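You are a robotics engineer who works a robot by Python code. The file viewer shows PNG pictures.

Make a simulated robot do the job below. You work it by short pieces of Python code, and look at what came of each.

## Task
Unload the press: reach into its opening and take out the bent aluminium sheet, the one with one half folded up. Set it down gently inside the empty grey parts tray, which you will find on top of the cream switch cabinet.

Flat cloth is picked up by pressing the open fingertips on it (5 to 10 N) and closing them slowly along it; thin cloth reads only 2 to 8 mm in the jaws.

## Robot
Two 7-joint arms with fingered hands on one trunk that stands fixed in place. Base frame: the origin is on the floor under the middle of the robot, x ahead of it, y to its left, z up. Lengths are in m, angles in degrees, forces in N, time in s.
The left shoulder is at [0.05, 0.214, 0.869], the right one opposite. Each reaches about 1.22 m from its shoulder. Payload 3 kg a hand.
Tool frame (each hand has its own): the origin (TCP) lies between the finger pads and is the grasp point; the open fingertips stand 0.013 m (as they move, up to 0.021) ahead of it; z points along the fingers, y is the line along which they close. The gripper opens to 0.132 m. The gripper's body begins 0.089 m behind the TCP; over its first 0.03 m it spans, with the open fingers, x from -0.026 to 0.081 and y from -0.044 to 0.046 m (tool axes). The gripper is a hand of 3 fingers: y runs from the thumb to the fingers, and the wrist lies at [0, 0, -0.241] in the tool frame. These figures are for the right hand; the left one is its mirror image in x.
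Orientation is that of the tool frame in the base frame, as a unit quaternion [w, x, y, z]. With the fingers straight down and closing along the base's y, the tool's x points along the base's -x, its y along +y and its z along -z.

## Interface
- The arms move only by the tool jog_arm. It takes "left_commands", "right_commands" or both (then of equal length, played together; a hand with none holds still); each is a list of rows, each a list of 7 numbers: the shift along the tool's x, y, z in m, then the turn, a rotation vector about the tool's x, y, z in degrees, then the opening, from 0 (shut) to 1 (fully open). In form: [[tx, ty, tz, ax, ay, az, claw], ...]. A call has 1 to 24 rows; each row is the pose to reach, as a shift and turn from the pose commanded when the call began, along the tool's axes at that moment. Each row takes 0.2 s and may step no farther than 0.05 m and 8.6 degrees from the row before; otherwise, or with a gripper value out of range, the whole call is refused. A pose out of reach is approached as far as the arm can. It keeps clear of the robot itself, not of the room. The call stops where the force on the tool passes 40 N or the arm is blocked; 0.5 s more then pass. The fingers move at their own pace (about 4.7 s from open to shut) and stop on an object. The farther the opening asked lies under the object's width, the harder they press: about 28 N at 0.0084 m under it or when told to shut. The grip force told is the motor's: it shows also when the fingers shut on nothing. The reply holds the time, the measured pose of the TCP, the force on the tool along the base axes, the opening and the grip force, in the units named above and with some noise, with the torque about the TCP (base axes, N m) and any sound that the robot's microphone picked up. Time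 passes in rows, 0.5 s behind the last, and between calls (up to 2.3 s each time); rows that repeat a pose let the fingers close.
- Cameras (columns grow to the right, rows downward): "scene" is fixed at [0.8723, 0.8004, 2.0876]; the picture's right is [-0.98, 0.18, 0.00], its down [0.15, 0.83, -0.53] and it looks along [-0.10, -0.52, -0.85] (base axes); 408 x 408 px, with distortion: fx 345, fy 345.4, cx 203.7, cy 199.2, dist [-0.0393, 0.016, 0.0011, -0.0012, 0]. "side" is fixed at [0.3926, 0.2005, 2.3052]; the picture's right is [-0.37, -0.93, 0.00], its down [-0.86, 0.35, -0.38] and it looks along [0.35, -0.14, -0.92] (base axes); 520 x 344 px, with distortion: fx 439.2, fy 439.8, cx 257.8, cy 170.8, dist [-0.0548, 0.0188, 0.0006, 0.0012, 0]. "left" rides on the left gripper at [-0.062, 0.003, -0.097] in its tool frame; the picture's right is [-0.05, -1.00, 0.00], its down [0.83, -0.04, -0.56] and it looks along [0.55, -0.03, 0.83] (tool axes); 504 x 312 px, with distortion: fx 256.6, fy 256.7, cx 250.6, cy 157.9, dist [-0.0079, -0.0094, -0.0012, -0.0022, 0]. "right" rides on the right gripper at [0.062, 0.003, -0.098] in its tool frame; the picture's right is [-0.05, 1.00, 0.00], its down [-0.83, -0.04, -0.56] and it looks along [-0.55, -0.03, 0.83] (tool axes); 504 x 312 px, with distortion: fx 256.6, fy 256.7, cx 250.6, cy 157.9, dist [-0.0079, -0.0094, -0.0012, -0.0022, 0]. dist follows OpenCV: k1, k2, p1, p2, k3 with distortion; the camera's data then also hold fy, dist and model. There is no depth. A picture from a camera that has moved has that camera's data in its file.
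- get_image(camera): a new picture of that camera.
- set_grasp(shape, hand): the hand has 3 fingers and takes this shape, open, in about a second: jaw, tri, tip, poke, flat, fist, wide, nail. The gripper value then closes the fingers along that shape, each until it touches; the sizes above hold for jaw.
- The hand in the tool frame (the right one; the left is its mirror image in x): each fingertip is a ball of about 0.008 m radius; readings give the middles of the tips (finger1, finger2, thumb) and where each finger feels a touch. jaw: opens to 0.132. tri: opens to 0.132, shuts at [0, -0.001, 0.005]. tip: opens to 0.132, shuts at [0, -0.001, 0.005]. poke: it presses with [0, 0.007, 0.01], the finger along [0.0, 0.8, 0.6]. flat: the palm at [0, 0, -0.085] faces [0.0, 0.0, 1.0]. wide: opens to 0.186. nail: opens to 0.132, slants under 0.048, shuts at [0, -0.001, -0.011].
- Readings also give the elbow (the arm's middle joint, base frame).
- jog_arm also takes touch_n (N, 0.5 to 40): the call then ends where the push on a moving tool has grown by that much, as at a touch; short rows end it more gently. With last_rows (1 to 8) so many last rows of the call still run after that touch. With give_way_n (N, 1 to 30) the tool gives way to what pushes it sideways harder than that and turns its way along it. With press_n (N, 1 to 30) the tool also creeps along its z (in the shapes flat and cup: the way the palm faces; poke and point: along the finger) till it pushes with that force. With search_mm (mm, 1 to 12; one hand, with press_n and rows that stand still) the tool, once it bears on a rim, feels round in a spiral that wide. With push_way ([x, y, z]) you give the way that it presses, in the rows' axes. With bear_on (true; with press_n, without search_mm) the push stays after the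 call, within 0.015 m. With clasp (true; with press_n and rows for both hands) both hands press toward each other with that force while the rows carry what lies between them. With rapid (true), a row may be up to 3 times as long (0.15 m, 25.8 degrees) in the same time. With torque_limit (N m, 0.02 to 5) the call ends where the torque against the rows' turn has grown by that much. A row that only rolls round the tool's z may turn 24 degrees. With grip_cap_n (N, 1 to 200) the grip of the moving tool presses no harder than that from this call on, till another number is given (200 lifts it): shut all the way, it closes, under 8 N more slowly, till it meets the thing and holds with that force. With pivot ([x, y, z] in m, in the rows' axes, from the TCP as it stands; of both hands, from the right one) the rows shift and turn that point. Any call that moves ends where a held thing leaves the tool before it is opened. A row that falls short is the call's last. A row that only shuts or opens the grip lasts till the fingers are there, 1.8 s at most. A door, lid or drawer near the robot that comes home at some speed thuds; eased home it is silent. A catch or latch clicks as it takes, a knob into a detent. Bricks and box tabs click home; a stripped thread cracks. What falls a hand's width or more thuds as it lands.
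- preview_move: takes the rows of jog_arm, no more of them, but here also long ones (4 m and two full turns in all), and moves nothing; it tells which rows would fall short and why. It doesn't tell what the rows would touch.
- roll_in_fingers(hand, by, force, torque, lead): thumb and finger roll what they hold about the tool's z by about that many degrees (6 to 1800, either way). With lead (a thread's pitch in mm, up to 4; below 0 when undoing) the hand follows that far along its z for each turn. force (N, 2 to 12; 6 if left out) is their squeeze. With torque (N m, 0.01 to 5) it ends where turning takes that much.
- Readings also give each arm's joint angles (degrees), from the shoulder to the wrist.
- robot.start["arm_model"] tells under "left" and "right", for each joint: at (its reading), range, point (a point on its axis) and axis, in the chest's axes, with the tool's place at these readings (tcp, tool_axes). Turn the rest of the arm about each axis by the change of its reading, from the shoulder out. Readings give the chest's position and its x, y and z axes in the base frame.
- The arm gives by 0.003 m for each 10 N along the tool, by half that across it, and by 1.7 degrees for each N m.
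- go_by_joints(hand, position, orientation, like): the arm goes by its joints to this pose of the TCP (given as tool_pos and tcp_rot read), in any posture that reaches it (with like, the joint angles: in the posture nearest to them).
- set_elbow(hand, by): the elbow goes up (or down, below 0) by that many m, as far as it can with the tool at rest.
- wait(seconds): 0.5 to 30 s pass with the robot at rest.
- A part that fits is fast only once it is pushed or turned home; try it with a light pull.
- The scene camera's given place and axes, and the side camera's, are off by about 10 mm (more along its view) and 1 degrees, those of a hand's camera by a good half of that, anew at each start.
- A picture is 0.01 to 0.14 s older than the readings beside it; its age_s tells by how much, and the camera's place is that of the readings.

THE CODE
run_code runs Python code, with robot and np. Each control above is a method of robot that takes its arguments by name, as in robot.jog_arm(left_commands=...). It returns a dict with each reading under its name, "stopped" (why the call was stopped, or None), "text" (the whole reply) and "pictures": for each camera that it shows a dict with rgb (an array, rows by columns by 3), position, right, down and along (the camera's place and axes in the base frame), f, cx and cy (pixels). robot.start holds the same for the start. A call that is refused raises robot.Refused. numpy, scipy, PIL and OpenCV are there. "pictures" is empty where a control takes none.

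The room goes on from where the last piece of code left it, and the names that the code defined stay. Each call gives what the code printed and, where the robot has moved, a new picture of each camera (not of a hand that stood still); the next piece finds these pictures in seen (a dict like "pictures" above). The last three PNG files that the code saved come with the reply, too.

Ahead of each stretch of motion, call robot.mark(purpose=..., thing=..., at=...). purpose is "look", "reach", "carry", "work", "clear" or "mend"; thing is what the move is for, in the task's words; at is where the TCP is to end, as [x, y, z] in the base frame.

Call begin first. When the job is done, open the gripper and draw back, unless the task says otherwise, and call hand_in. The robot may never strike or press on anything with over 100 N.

Request:
begin()

```text
The code runs in /workdir/runs/start0.
time: 0.0
left_tool_pos: [0.5583, 0.2132, 1.1595]
left_tcp_rot: [0.0, 0.0, 1.0, 0.001]
left_wrist_force: [0.0, -0.3, -0.5]
left_moment: [-0.04, -0.03, 0.0]
left_finger_gap: 0.1319
left_finger_force: 0.1
left_shape: jaw
left_fingertips: [[-0.0125, 0.0742, 0.0059], [0.0123, 0.074, 0.0044], [0.0004, -0.0752, 0.004]]
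left_joint angles: [4.6, 5.9, -2.7, 15.4, 5.3, 33.6, 88.1]
left_elbow: [0.3107, 0.2034, 1.4672]
right_tool_pos: [0.414, -0.2143, 1.16]
right_tcp_rot: [0.0, 0.0, 1.0, 0.001]
right_wrist_force: [-0.1, 0.2, -0.1]
right_moment: [0.03, -0.01, 0.0]
right_finger_gap: 0.1318
right_finger_force: 0.1
right_shape: jaw
right_fingertips: [[0.0122, 0.074, 0.0049], [-0.0122, 0.074, 0.0047], [0.0001, -0.0756, 0.0042]]
right_joint angles: [0.1, -1.6, -0.1, 23.0, 0.1, 31.0, -90.1]
right_elbow: [0.169, -0.2119, 1.4974]
chest position: [-0.0004, -0.0001, 0.954]
chest axes: [[1.0, 0.0, 0.0], [0.0, 1.0, 0.0], [0.0, 0.0, 1.0]]
at 0 s; pictures: scene, right, left, side
```

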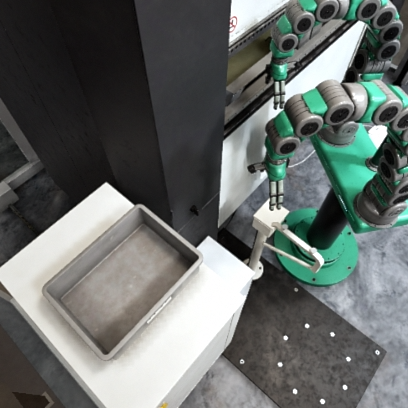

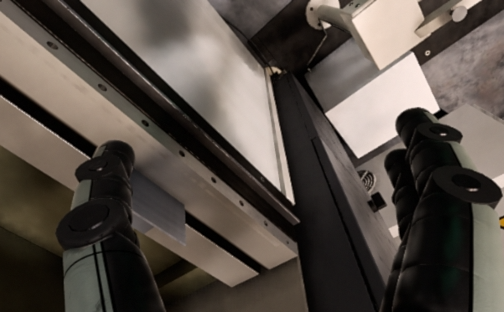

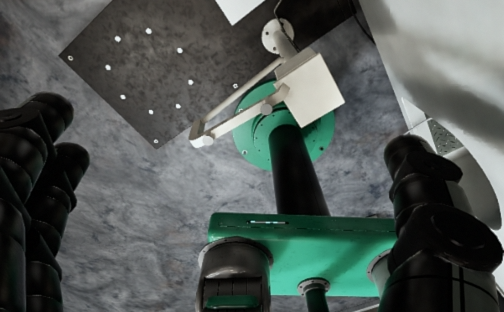

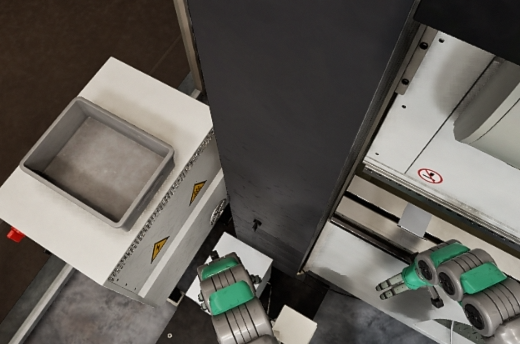

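```python
from PIL import Image
import cv2
print(robot.start.keys())
P=robot.start['pictures']
for k,v in P.items():
    print(k,{a:(b if a!='rgb' else b.shape) for a,b in v.items()})
print(robot.start['arm_model'])
def up(p,name,s=3,box=None):
    im=Image.fromarray(p['rgb'])
    if box: im=im.crop(box)
    im=im.resize((im.width*s,im.height*s),Image.BICUBIC); im.save(name)
up(P['scene'],'scene.png',3);up(P['side'],'side.png',3);up(P['right'],'right.png',3)
```

```text
dict_keys(['stopped', 'text', 'time', 'left_tool_pos', 'left_tcp_rot', 'left_wrist_force', 'left_moment', 'left_finger_gap', 'left_finger_force', 'left_shape', 'left_fingertips', 'left_joint angles', 'left_elbow', 'right_tool_pos', 'right_tcp_rot', 'right_wrist_force', 'right_moment', 'right_finger_gap', 'right_finger_force', 'right_shape', 'right_fingertips', 'right_joint angles', 'right_elbow', 'chest position', 'chest axes', 'pictures', 'arm_model'])
scene {'position': array([0.8723, 0.8004, 2.0876]), 'right': array([-0.9835,  0.1809,  0.    ]), 'down': array([ 0.1531,  0.8326, -0.5323]), 'along': array([-0.0963, -0.5235, -0.8465]), 'f': 345.0, 'cx': 203.7, 'cy': 199.2, 'fy': 345.4, 'dist': array([-0.0393,  0.016 ,  0.0011, -0.0012,  0.    ]), 'model': 'radial', 'age_s': 0.043, 'rgb': (408, 408, 3)}
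right {'position': array([ 0.3513, -0.2104,  1.2569]), 'right': array([5.260e-02, 9.986e-01, 5.000e-04]), 'down': array([ 0.8304, -0.044 ,  0.5554]), 'along': array([ 0.5546, -0.0289, -0.8316]), 'f': 256.6, 'cx': 250.6, 'cy': 157.9, 'fy': 256.7, 'dist': array([-0.0079, -0.0094, -0.0012, -0.0022,  0.    ]), 'model': 'radial', 'age_s': 0.049, 'rgb': (312, 504, 3)}
left {'position': array([0.6211, 0.217 , 1.2564]), 'right': array([ 5.010e-02, -9.988e-01,  5.000e-04]), 'down': array([-0.8301, -0.0413,  0.556 ]), 'along': array([-0.5554, -0.0282, -0.8311]), 'f': 256.6, 'cx': 250.6, 'cy': 157.9, 'fy': 256.7, 'dist': array([-0.0079, -0.0094, -0.0012, -0.0022,  0.    ]), 'model': 'radial', 'age_s': 0.024, 'rgb': (312, 504, 3)}
side {'position': array([0.3926, 0.2005, 2.3052]), 'right': array([-0.3735, -0.9276,  0.    ]), 'down': array([-0.8573,  0.3452, -0.3821]), 'along': array([ 0.3544, -0.1427, -0.9241]), 'f': 439.2, 'cx': 257.8, 'cy': 170.8, 'fy': 439.8, 'dist': array([-0.0548,  0.0188,  0.0006,  0.0012,  0.    ]), 'model': 'radial', 'age_s': 0.046, 'rgb': (344, 520, 3)}
{'left': {'at': [4.59, 5.87, -2.74, 15.36, 5.32, 33.61, 88.07], 'range': [[-141.0, 141.0], [-24.0, 37.0], [-36.0, 36.0], [-17.0, 37.0], [-164.0, 164.0], [-39.0, 39.0], [-172.0, 172.0]], 'point': [[0.05, 0.2137, -0.085], [0.0731, 0.2156, 0.1495], [0.119, 0.2157, 0.2939], [0.3087, 0.2053, 0.5124], [0.3831, 0.2078, 0.5267], [0.5591, 0.2137, 0.4465], [0.5591, 0.2137, 0.3865]], 'axis': [[0.0, 0.0, 1.0], [-0.2401, 2.9904, 0.0], [-1.9002, -0.1526, 0.6049], [-0.2033, 3.9781, 0.3647], [-0.9816, -0.033, -0.1879], [-0.1007, 2.9983, 0.0003], [0.0002, -0.0001, 1.0]], 'slides': [False, False, False, False, False, False, False], 'tcp': [0.559, 0.2138, 0.2052], 'tool_axes': [[-1.0, 0.0001, 0.0002], [0.0001, 1.0, 0.0001], [-0.0002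, 0.0001, -1.0]]}, 'right': {'at': [0.11, -1.58, -0.07, 22.95, 0.15, 30.98, -90.11], 'range': [[-141.0, 141.0], [-24.0, 37.0], [-36.0, 36.0], [-17.0, 37.0], [-164.0, 164.0], [-39.0, 39.0], [-172.0, 172.0]], 'point': [[0.05, -0.2138, -0.085], [0.0438, -0.2137, 0.1514], [0.0313, -0.2136, 0.3024], [0.1668, -0.2133, 0.5399], [0.2424, -0.2134, 0.5438], [0.4136, -0.2138, 0.4465], [0.4136, -0.2138, 0.3865]], 'axis': [[0.0, 0.0, -1.0], [0.0056, 3.0, 0.0], [1.9932, -0.0037, 0.1648], [0.0083, 4.0, -0.0102], [0.9987, -0.002, 0.051], [0.0059, 3.0, 0.0001], [-0.0002, 0.0, -1.0]], 'slides': [False, False, False, False, False, False, False], 'tcp': [0.4136, -0.2138, 0.2052], 'tool_axes': [[-1.0, 0.0001, 0.0002], [0.0001, 1.0, 0.0], [-0.0002, 0.0, -1.0]]}}
at 0 s; pictures: scene.png, side.png, right.png
```

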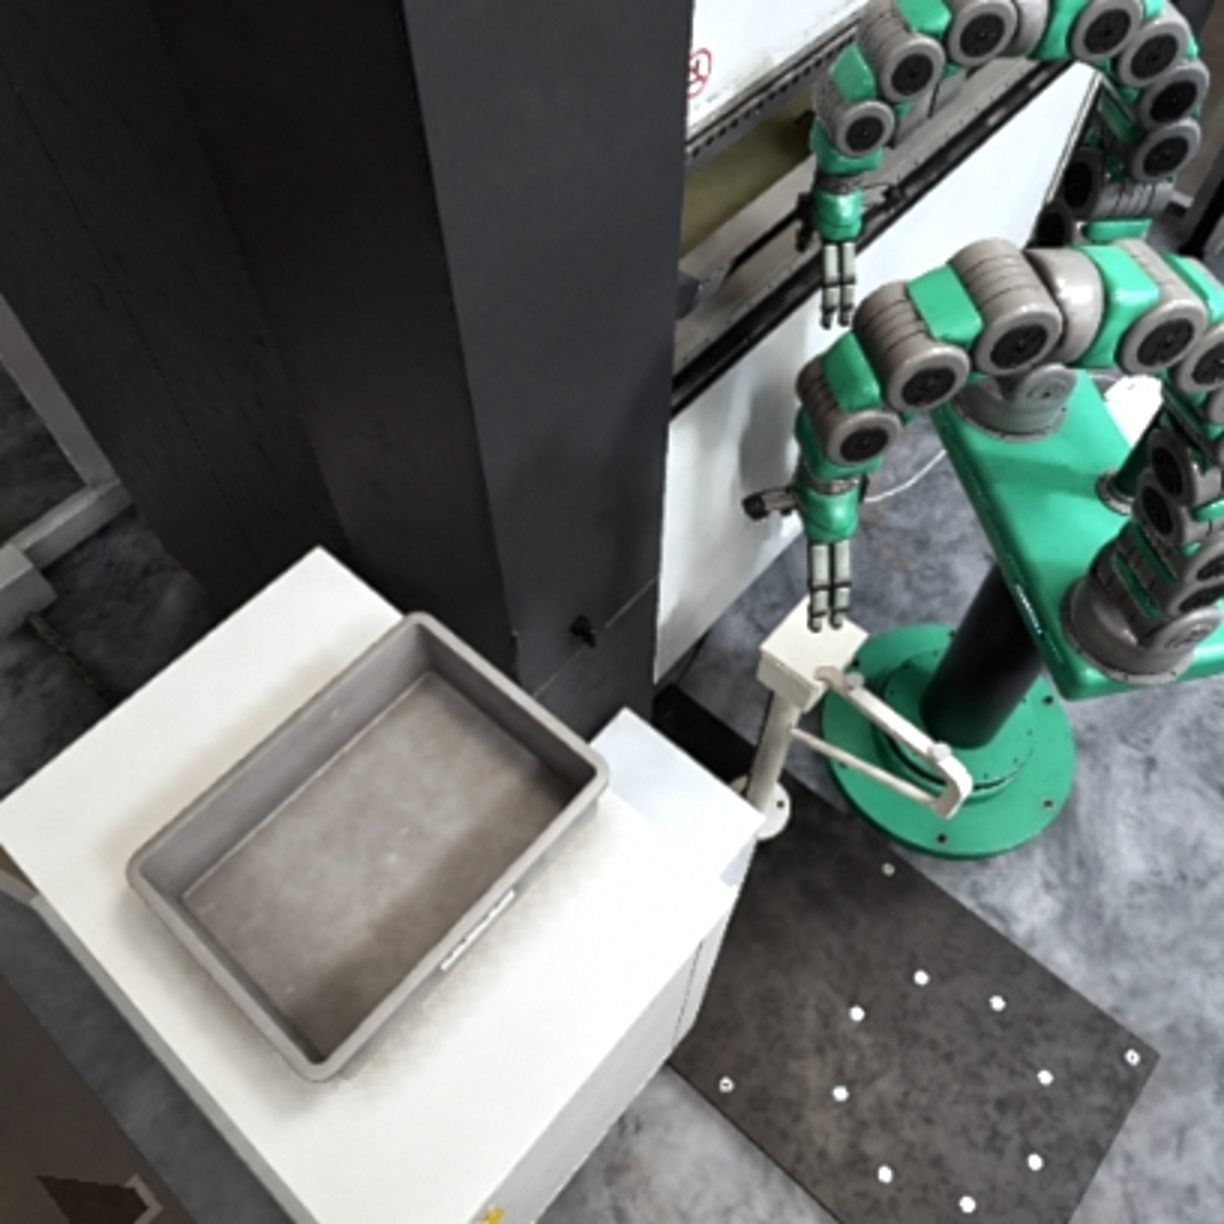

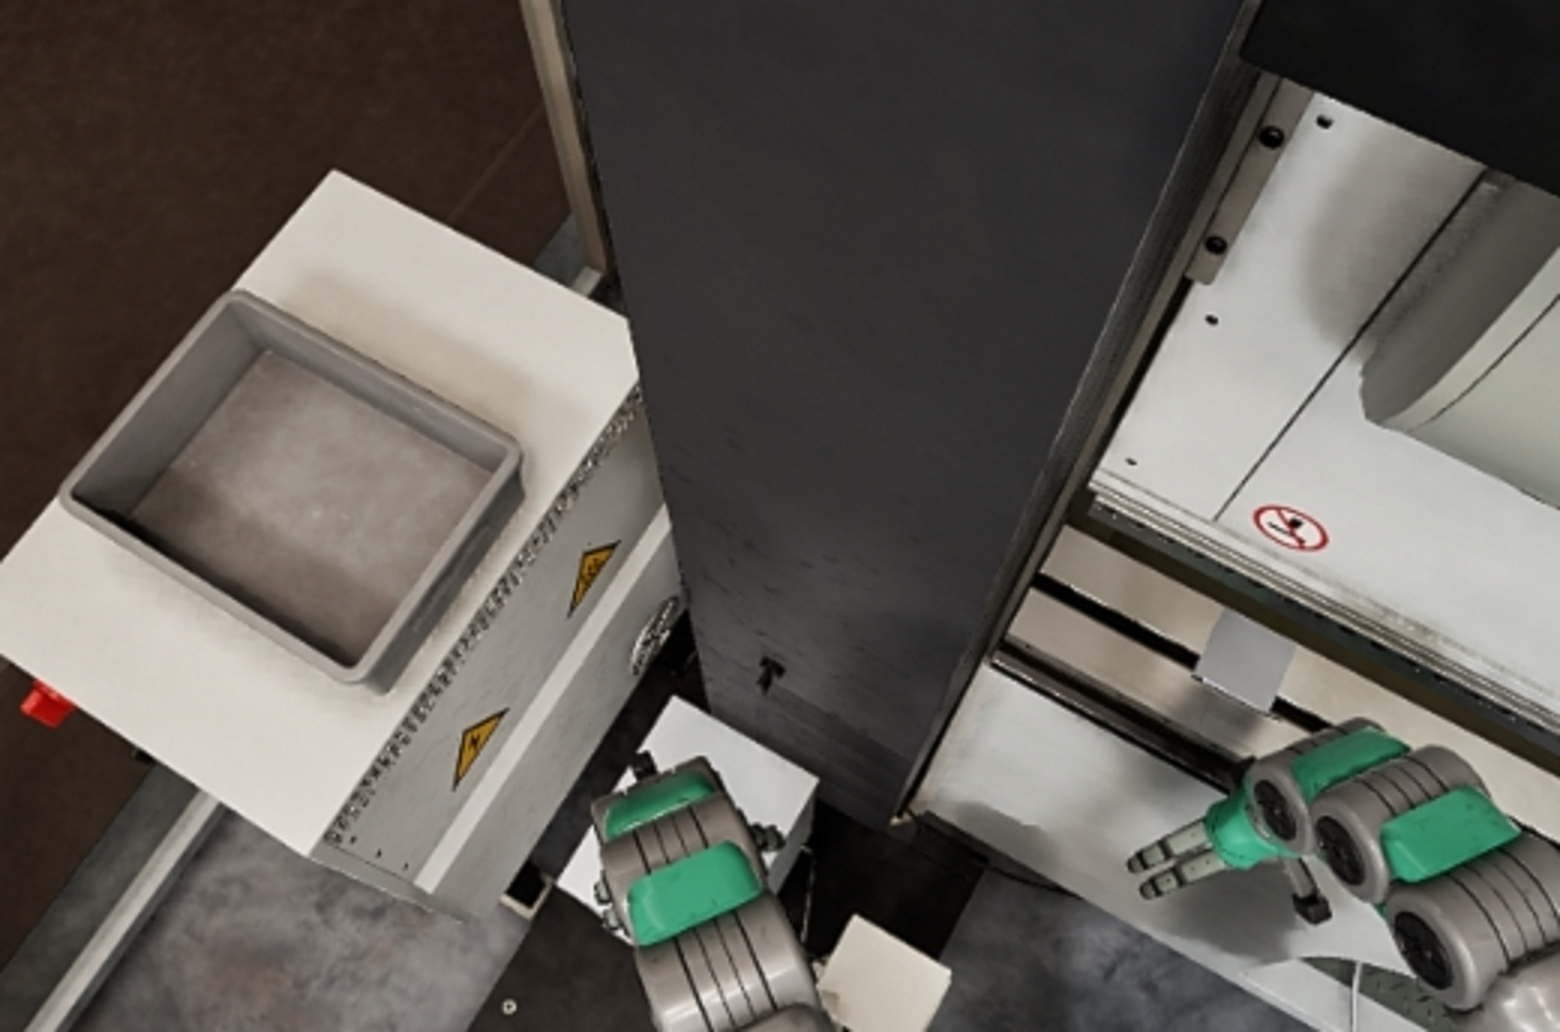

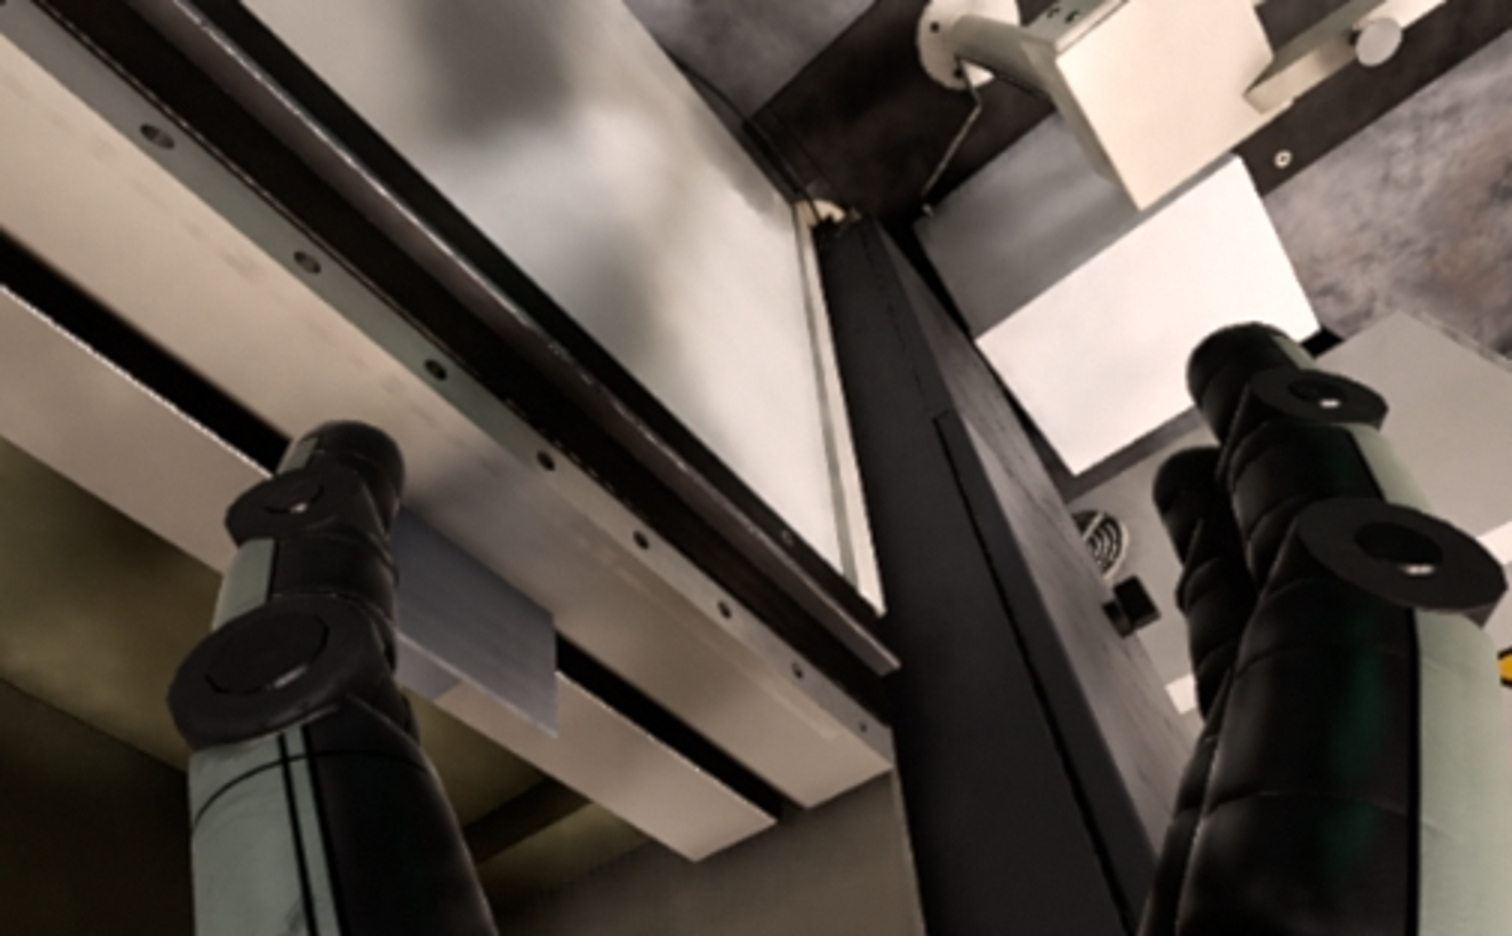

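```python
def avg(cam,n=8):
    ps=[robot.get_image(camera=cam)['pictures'][cam] for _ in range(n)]
    p=dict(ps[0]); p['rgb']=np.mean([q['rgb'].astype(float) for q in ps],0).clip(0,255).astype(np.uint8)
    for k in ['position','right','down','along']: p[k]=np.mean([q[k] for q in ps],0)
    return p
A={c:avg(c) for c in ['scene','side','right','left']}
def zoom(p,name,box,s=10,gain=1.0,gam=1.0,grid=10):
    from PIL import ImageDraw
    a=(255*np.clip(p['rgb']/255.*gain,0,1)**gam).astype(np.uint8)
    im=Image.fromarray(a).crop(box); im=im.resize((im.width*s,im.height*s),Image.BICUBIC)
    d=ImageDraw.Draw(im)
    for x in range((box[0]//grid+1)*grid,box[2],grid):
        X=(x-box[0]+.5)*s; d.line([X,0,X,8],fill=(255,255,0)); d.text((X+2,8),str(x),fill=(255,255,0))
    for y in range((box[1]//grid+1)*grid,box[3],grid):
        Y=(y-box[1]+.5)*s; d.line([0,Y,8,Y],fill=(255,255,0)); d.text((10,Y-4),str(y),fill=(255,255,0))
    im.save(name); return im
zoom(A['side'],'a.png',(370,170,470,260),12)
zoom(A['scene'],'b.png',(210,40,310,130),12,gam=0.7)
zoom(A['right'],'c.png',(100,150,220,270),10,gam=0.7)
```

```text
at 0 s; pictures: a.png, b.png, c.png
```

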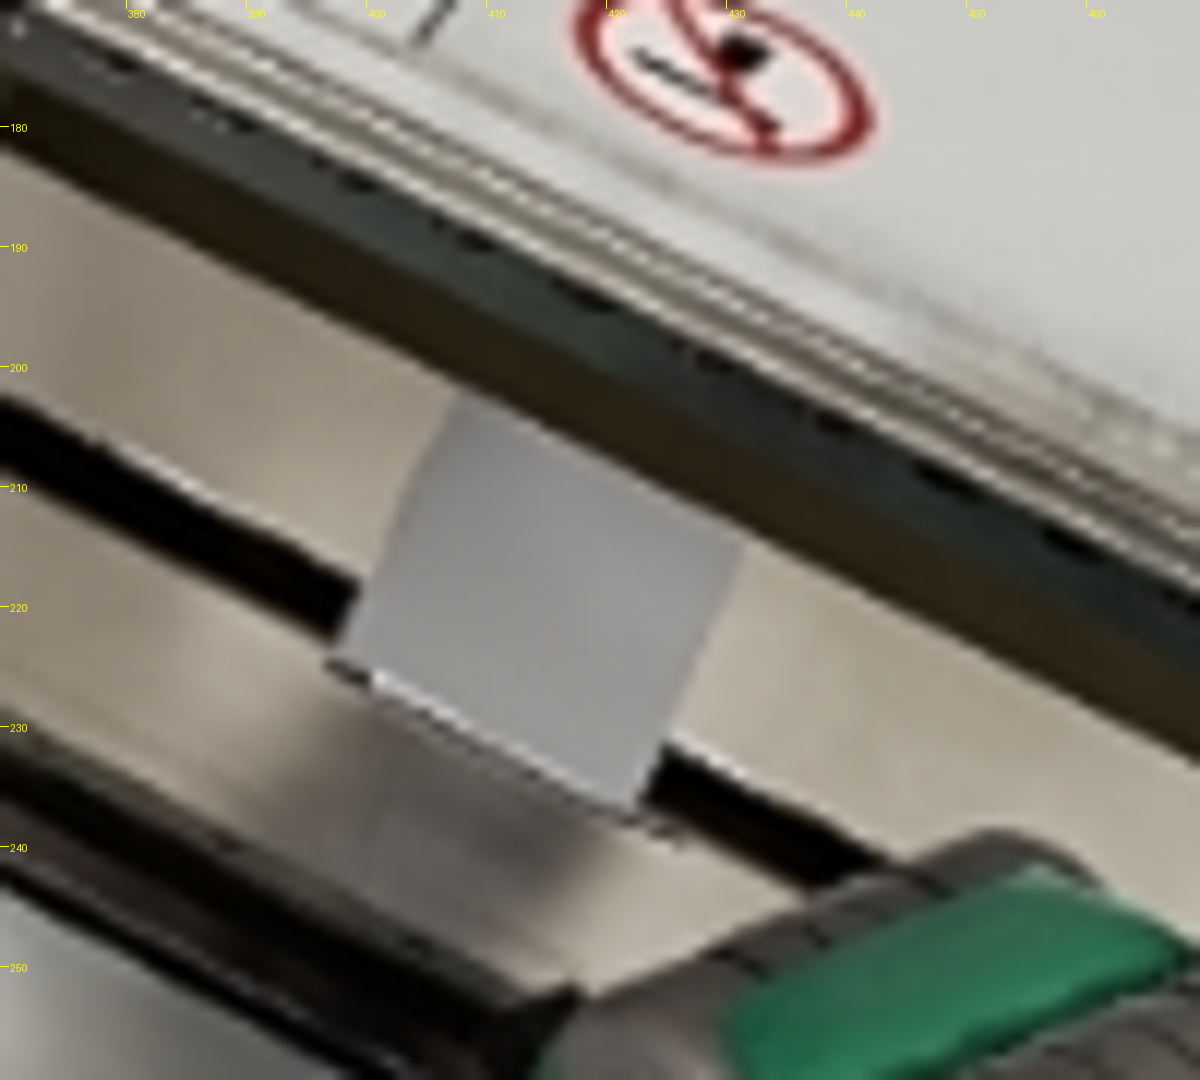

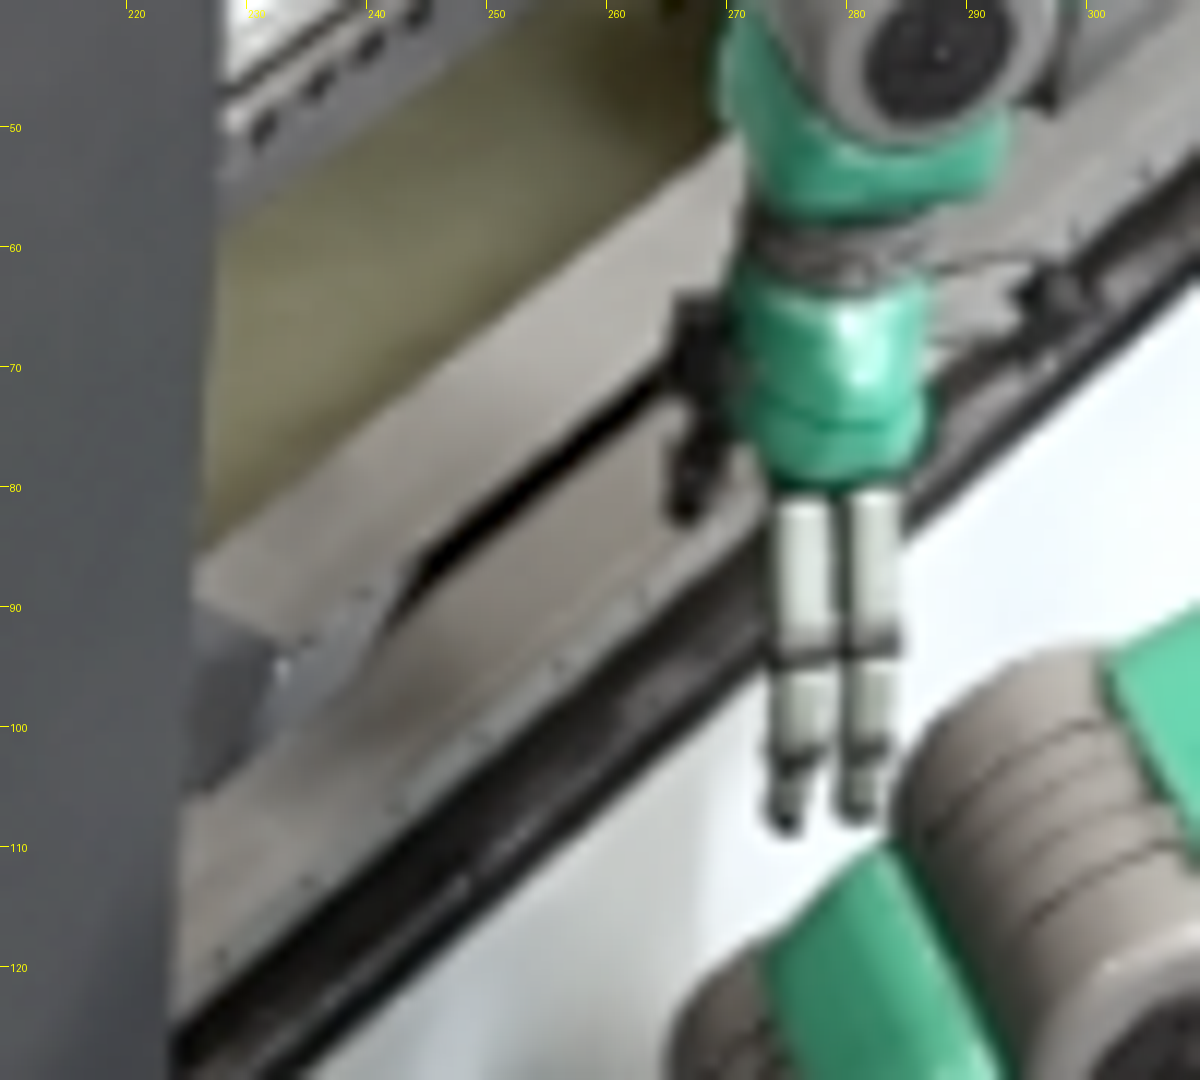

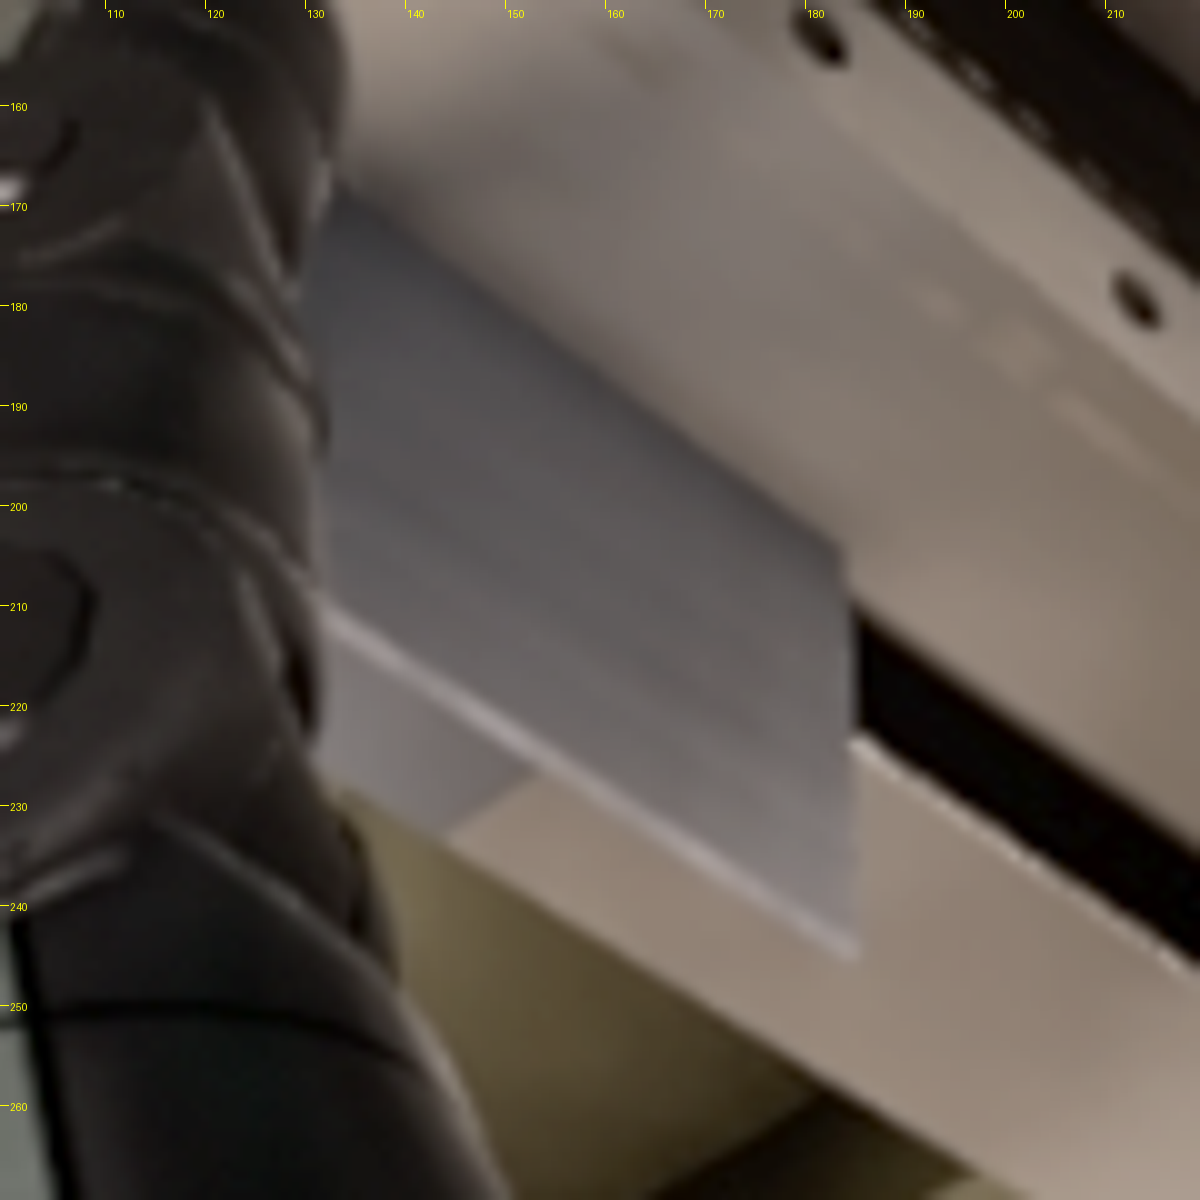

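```python
np.set_printoptions(precision=4,suppress=True,linewidth=150)
def Kof(p): return np.array([[p['f'],0,p['cx']],[0,p.get('fy',p['f']),p['cy']],[0,0,1]])
def Rof(p): return np.array([p['right'],p['down'],p['along']])
def ray(p,uv):
    x=cv2.undistortPoints(np.array([[uv]],float),Kof(p),np.array(p['dist'],float))[0,0]
    d=Rof(p).T@np.array([x[0],x[1],1]); return np.array(p['position']),d/np.linalg.norm(d)
def proj(p,X):
    X=np.atleast_2d(np.array(X,float)); c=(X-p['position'])@Rof(p).T
    return cv2.projectPoints(c,np.zeros(3),np.zeros(3),Kof(p),np.array(p['dist'],float))[0][:,0]
def tri(*obs):
    M=np.zeros((3,3));b=np.zeros(3);rs=[]
    for p,uv in obs:
        o,d=ray(p,uv);Q=np.eye(3)-np.outer(d,d);M+=Q;b+=Q@o;rs.append((o,Q))
    X=np.linalg.solve(M,b); return X,[round(float(np.linalg.norm(Q@(X-o))),4) for o,Q in rs]
def atz(p,uv,z):
    o,d=ray(p,uv); return o+d*(z-o[2])/d[2]
S,C,Rr,L=A['side'],A['scene'],A['right'],A['left']
print('top left corner',tri((S,(396.8,224.6)),(Rr,(185.3,244.5))))
print('bend left corner',tri((S,(397.3,223.8)),(Rr,(184,204.3))))
print('flat far left',tri((S,(407.7,202.3)),(Rr,(143.7,233))))
print('top right corner',tri((S,(426,239.3)),(C,(243.5,86))))
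# tray rim outer corners
for n,a,b in [('c1',(237/3,290/3),(128/3,868/3)),('c2',(522/3,447/3),(416/3,612/3)),('c3',(358/3,686/3),(610/3,772/3)),('c4',(58/3,495/3),(316/3,1083/3))]:
    print(n,tri((S,a),(C,b)))
print('cab',tri((S,(334/3,169/3)),(C,(-5/3,808/3))))
print('cab',tri((S,(309/3,857/3)),(C,(730/3,905/3))))
print('floor',tri((S,(266/3,350/3)),(C,(184/3,893/3))))
print('box',tri((S,(673/3,695/3)),(Rr,(1075/3,475/3))))
print('box',tri((S,(818/3,778/3)),(Rr,(976/3,342/3)),(C,(626/3,707/3))))
```

```text
top left corner (array([ 0.5544, -0.287 ,  1.0988]), [0.0032, 0.0032])
bend left corner (array([ 0.5641, -0.3096,  1.0351]), [0.0088, 0.0088])
flat far left (array([ 0.614 , -0.3739,  1.0322]), [0.0083, 0.0083])
top right corner (array([ 0.4861, -0.3486,  1.0952]), [0.0003, 0.0003])
c1 (array([1.2503, 0.4387, 1.1761]), [0.0024, 0.0024])
c2 (array([0.97  , 0.2231, 1.1867]), [0.0016, 0.0016])
c3 (array([0.8059, 0.4288, 1.1821]), [0.0011, 0.0011])
c4 (array([1.0885, 0.648 , 1.1824]), [0.0036, 0.0036])
cab (array([1.4235, 0.3184, 1.0961]), [0.0045, 0.0045])
cab (array([0.707 , 0.5396, 1.065 ]), [0.0023, 0.0023])
floor (array([1.2269, 0.4427, 1.0967]), [0.0015, 0.0015])
box (array([0.8858, 0.1544, 0.4869]), [0.0021, 0.0021])
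box (array([0.7056, 0.017 , 0.4726]), [0.0087, 0.0071, 0.0083])
at 0 s; pictures: none, as the robot has not moved
```

```python
zoom(A['side'],'a.png',(320,100,520,344),6,gam=0.7)
zoom(A['scene'],'b.png',(200,0,408,230),6,gam=0.7)
zoom(A['left'],'c.png',(0,0,504,312),3,gam=0.7,grid=20)
```

```text
at 0 s; pictures: a.png, b.png, c.png
```

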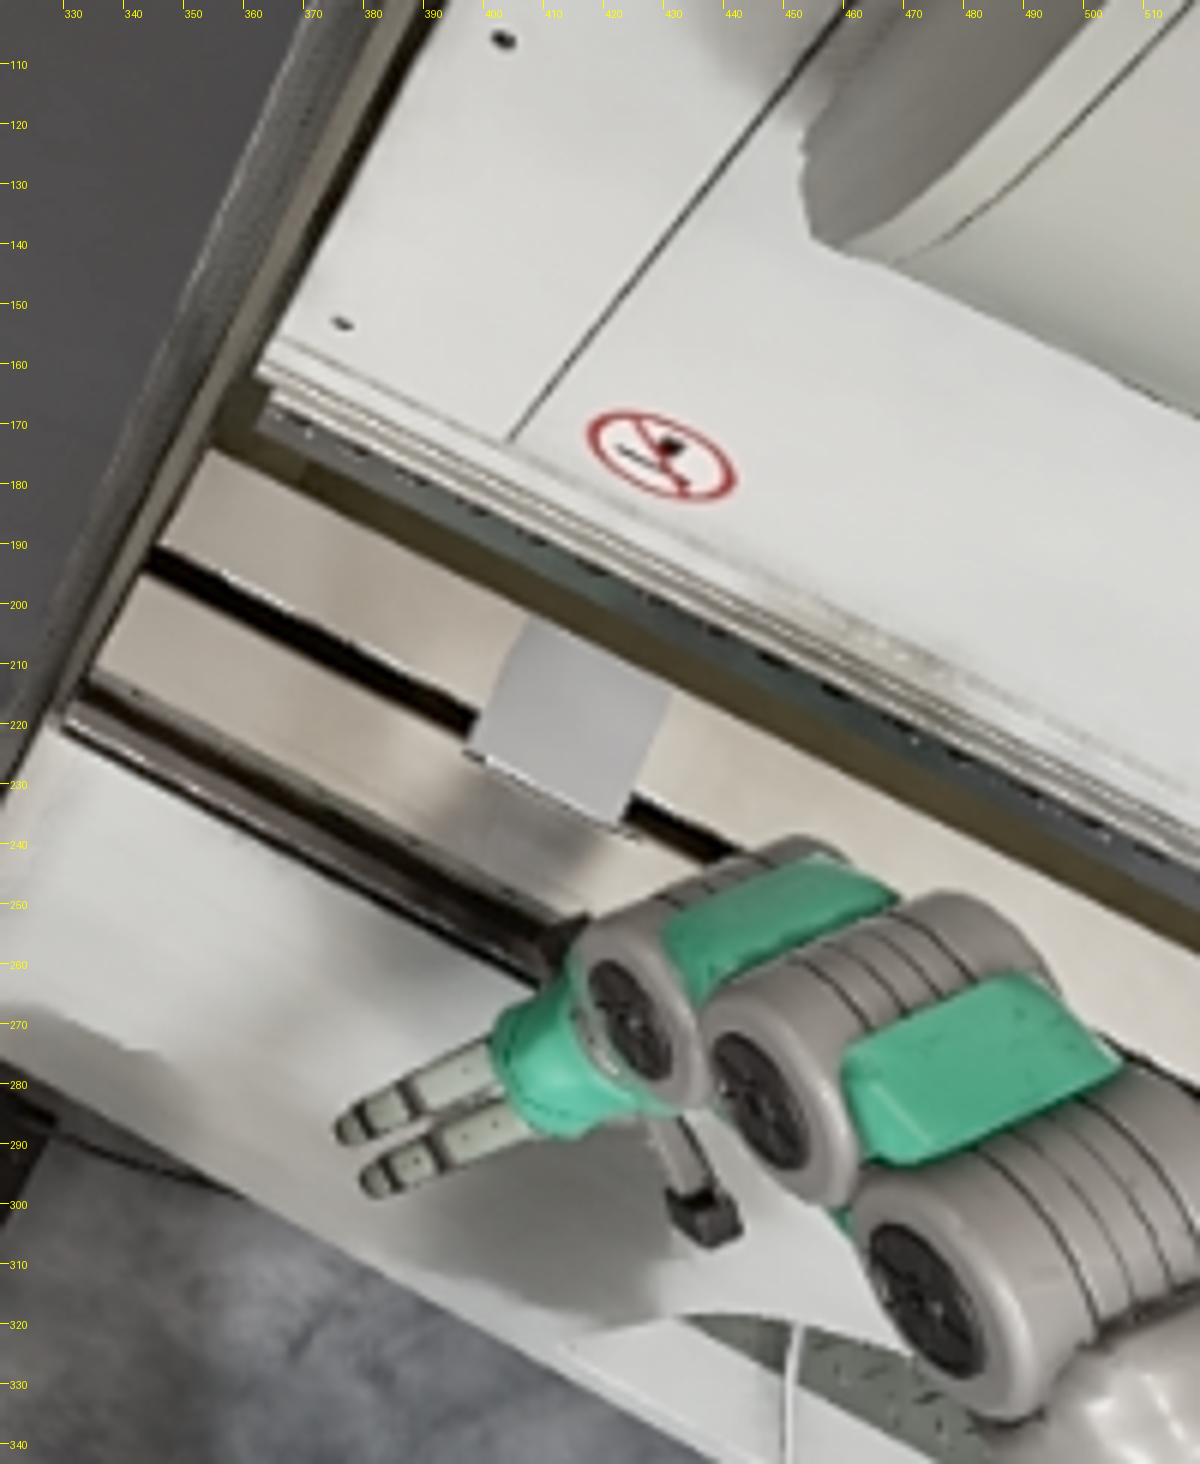

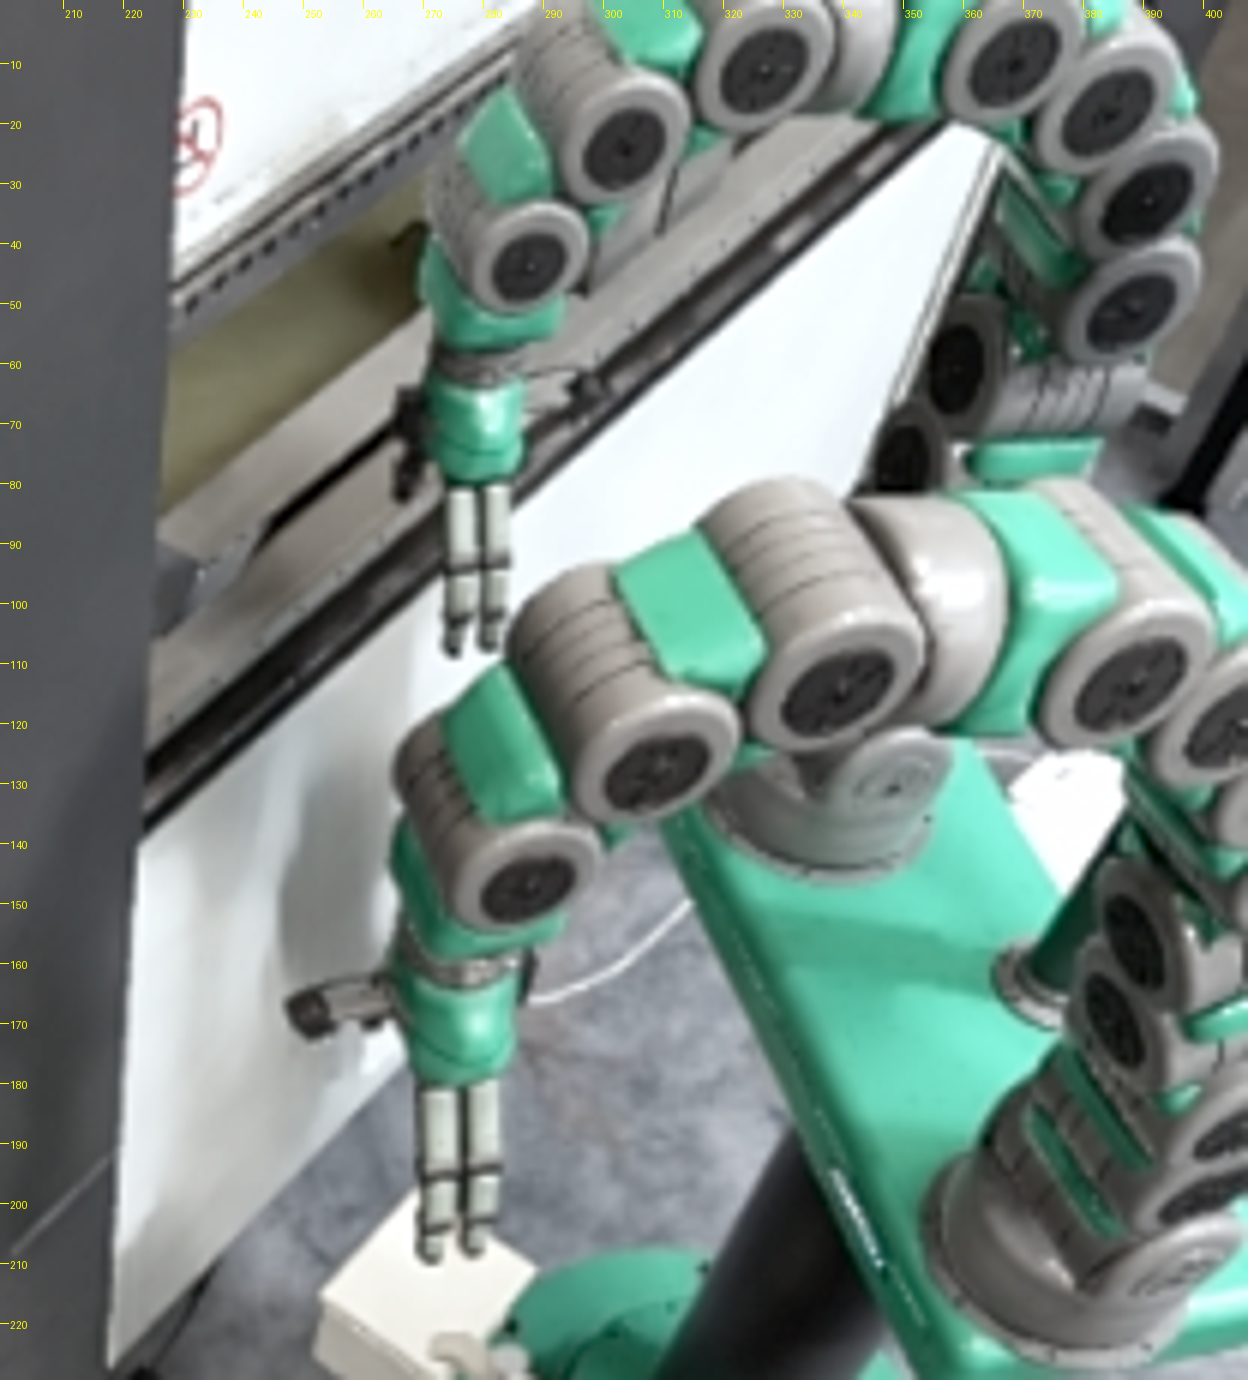

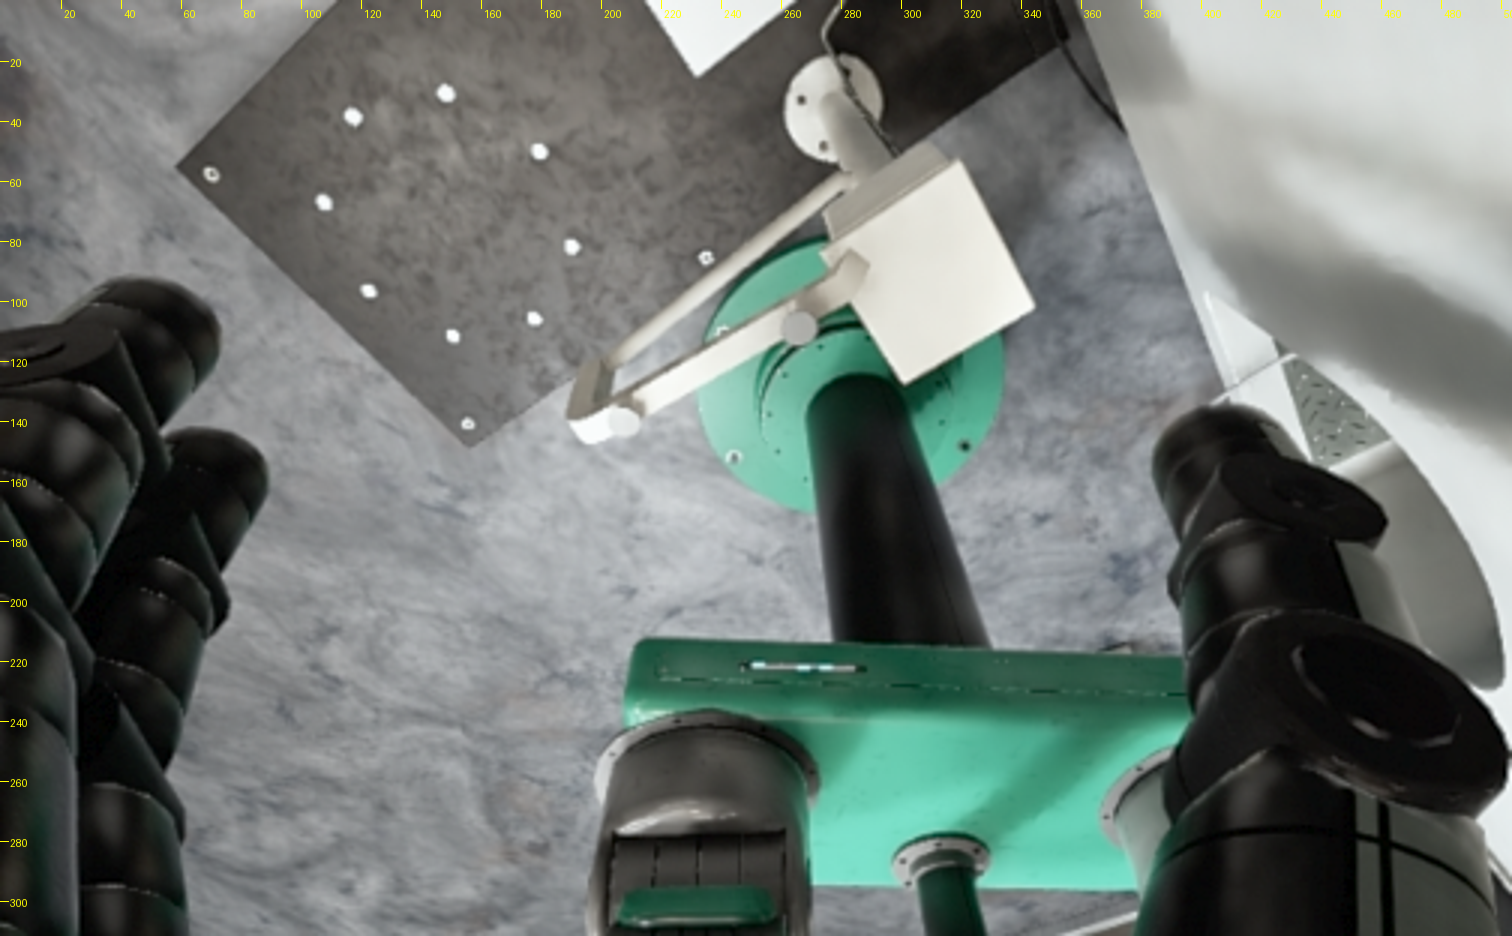

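```python
from scipy.optimize import least_squares
from scipy.spatial.transform import Rotation as Rot, Slerp
t3=lambda x,y:(x/3-1/3,y/3-1/3)
pts=[]  # dict cam->uv
for a,b in [((888,869),(706,257)),((1132,1056),(468,423)),((921,977),(572,247)),((997,1003),(534,318)),((1045,1077),(453,336)),((1035,1162),(369,291)),((967,1204),(324,202)),((885,1174),(353,117)),((840,1093),(446,93)),((857,1013),(539,151))]:
    pts.append({'scene':t3(*a),'left':t3(*b)})
pts.append({'right':t3(1140,210),'side':t3(856,913),'left':t3(960,160),'scene':t3(761,648)})
pts.append({'right':t3(1055,57),'side':t3(951,970),'left':t3(1035,306)})
pts.append({'left':t3(697,77),'right':t3(1238,155),'scene':t3(765,818)})
pts.append({'side':t3(818,778),'right':t3(976,342),'scene':t3(626,707)})
pts.append({'side':t3(673,695),'right':t3(1075,475)})
pts.append({'side':t3(555,882),'right':t3(1320,328)})
pts.append({'side':(396.8,224.6),'right':(185.3,244.5)})
pts.append({'side':(407.7,202.3),'right':(143.7,233)})
pts.append({'side':(426,239.3),'scene':(243.5,86)})
pts.append({'side':t3(266,350),'scene':t3(184,893)})
for a,b in [((237,290),(128,868)),((522,447),(416,612)),((358,686),(610,772)),((58,495),(316,1083))]:
    pts.append({'side':t3(*a),'scene':t3(*b)})
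pts.append({'side':(431.3,173.8),'scene':(232.2,22.3)})
pts.append({'side':t3(509,1006),'scene':t3(726,1084)})
known=[('side',[0.4262,-0.1403,1.155],(377.8,287.5)),('side',[0.4018,-0.1403,1.155],(381.9,296)),('scene',[0.4262,-0.1403,1.155],(275,106.8)),('scene',[0.4018,-0.1403,1.155],(281,106)),('scene',[0.5708,0.2874,1.154],(271.2,207.5)),('scene',[0.546,0.2872,1.155],(278.2,206.3))]
for c,X,uv in known: print(c,proj(A[c],X),uv)
cams=['scene','side','right','left']
def adj(p,v):
    q=dict(p);R=Rot.from_rotvec(v[3:]).as_matrix()
    q['position']=p['position']+v[:3]
    for k in ['right','down','along']: q[k]=R@p[k]
    return q
X0=np.array([tri(*[(A[c],uv) for c,uv in d.items()])[0] for d in pts])
def res(v):
    cs={c:adj(A[c],v[6*i:6*i+6]) for i,c in enumerate(cams)};X=v[24:].reshape(-1,3);r=[]
    for i,c in enumerate(cams):
        s=1 if i<2 else .55
        r+=list(v[6*i:6*i+3]/(.008*s))+list(v[6*i+3:6*i+6]/(np.radians(.7)*s))
    for d,x in zip(pts,X):
        for c,uv in d.items(): r+=list((proj(cs[c],x)[0]-uv)/.6)
    for c,x,uv in known: r+=list((proj(cs[c],x)[0]-uv)/.7)
    r+=list((X[2:10,2]-X[2:10,2].mean())/.002); r.append((X[:2,2].mean()-0.012)/.012)
    return np.array(r)
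sol=least_squares(res,np.r_[np.zeros(24),X0.ravel()],loss='soft_l1')
B={c:adj(A[c],sol.x[6*i:6*i+6]) for i,c in enumerate(cams)}
corr={c:sol.x[6*i:6*i+6] for i,c in enumerate(cams)}
for c in cams: print(c,corr[c][:3],np.degrees(corr[c][3:]))
for d,x in zip(pts,sol.x[24:].reshape(-1,3)): print(x,{c:np.round(proj(B[c],x)[0]-uv,1).tolist() for c,uv in d.items()})
for c,X,uv in known: print(c,proj(B[c],X)-uv)
```

```text
side [[375.7963 284.8226]] (377.8, 287.5)
side [[380.1909 293.814 ]] (381.9, 296)
scene [[273.2178 107.1572]] (275, 106.8)
scene [[279.2686 106.3901]] (281, 106)
scene [[268.1772 206.7159]] (271.2, 207.5)
scene [[275.7463 205.2828]] (278.2, 206.3)
scene [ 0.0028 -0.0063  0.0017] [ 0.043  -0.42   -0.2392]
side [ 0.0008 -0.0062 -0.0016] [ 0.3713 -0.3218  0.0048]
right [-0.0023 -0.0041  0.0011] [-0.1485  0.0328 -0.0074]
left [-0.0006 -0.002  -0.0007] [-0.4352 -0.0466  0.2793]
[0.214  0.2587 0.0097] {'scene': [0.2, 0.0], 'left': [0.1, -0.2]}
[-0.1166  0.689   0.0195] {'scene': [-0.1, 0.1], 'left': [0.1, 0.1]}
[0.2201 0.4751 0.0134] {'scene': [0.2, -0.0], 'left': [0.0, -0.2]}
[0.0938 0.549  0.0133] {'scene': [0.0, -0.0], 'left': [-0.0, -0.0]}
[0.0542 0.6907 0.0135] {'scene': [0.1, 0.1], 'left': [0.1, -0.1]}
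[0.1274 0.8182 0.0134] {'scene': [-0.1, 0.0], 'left': [0.0, 0.1]}
[0.2702 0.8567 0.0134] {'scene': [-0.1, 0.1], 'left': [0.0, 0.1]}
[0.3966 0.784  0.0133] {'scene': [-0.1, -0.0], 'left': [-0.1, 0.1]}
[0.4362 0.6418 0.0133] {'scene': [-0.1, -0.1], 'left': [-0.1, 0.1]}
[0.3633 0.5143 0.0133] {'scene': [-0.0, -0.0], 'left': [-0.0, 0.0]}
[0.5128 0.0586 0.6863] {'right': [-0.1, -0.2], 'side': [-0.6, 0.0], 'left': [-0.0, 0.0], 'scene': [-0.3, -0.6]}
[ 0.4105 -0.0205  0.6896] {'right': [-0.1, 0.2], 'side': [0.1, 0.1], 'left': [-0.1, 0.1]}
[0.5289 0.2542 0.458 ] {'left': [0.3, -0.2], 'right': [0.2, -0.2], 'scene': [0.1, 0.1]}
[0.7155 0.0144 0.4612] {'side': [0.1, 0.2], 'right': [-0.0, 0.2], 'scene': [-0.0, 0.1]}
[0.9067 0.1614 0.4532] {'side': [0.0, -0.0], 'right': [0.0, -0.0]}
[0.7204 0.4033 0.4541] {'side': [0.0, -0.0], 'right': [0.0, -0.0]}
[ 0.5627 -0.2922  1.0906] {'side': [0.5, -0.2], 'right': [0.1, -0.0]}
[ 0.624  -0.3778  1.0213] {'side': [-2.1, 0.2], 'right': [-0.3, 0.0]}
[ 0.4932 -0.3428  1.1005] {'side': [0.0, -0.2], 'scene': [0.3, 0.2]}
[1.2291 0.4412 1.1152] {'side': [0.0, -0.3], 'scene': [0.2, 0.1]}
[1.2515 0.4371 1.1936] {'side': [-0.0, 0.1], 'scene': [-0.1, -0.1]}
[0.9751 0.2235 1.1984] {'side': [0.0, -0.1], 'scene': [0.1, 0.1]}
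[0.8132 0.4276 1.1923] {'side': [0.1, -0.4], 'scene': [0.4, 0.2]}
[1.0926 0.6444 1.1981] {'side': [-0.1, 0.4], 'scene': [-0.3, -0.1]}
[ 0.584  -0.2743  1.4377] {'side': [-0.1, 0.4], 'scene': [-0.7, -0.3]}
[0.6372 0.5876 0.0126] {'side': [0.0, -0.0], 'scene': [0.0, 0.0]}
side [[ 0.0732 -0.3809]]
side [[0.4159 0.1634]]
scene [[0.0223 0.3797]]
scene [[0.0839 0.3581]]
scene [[-0.3011 -0.1632]]
scene [[ 0.2753 -0.4571]]
at 0 s; pictures: none, as the robot has not moved
```

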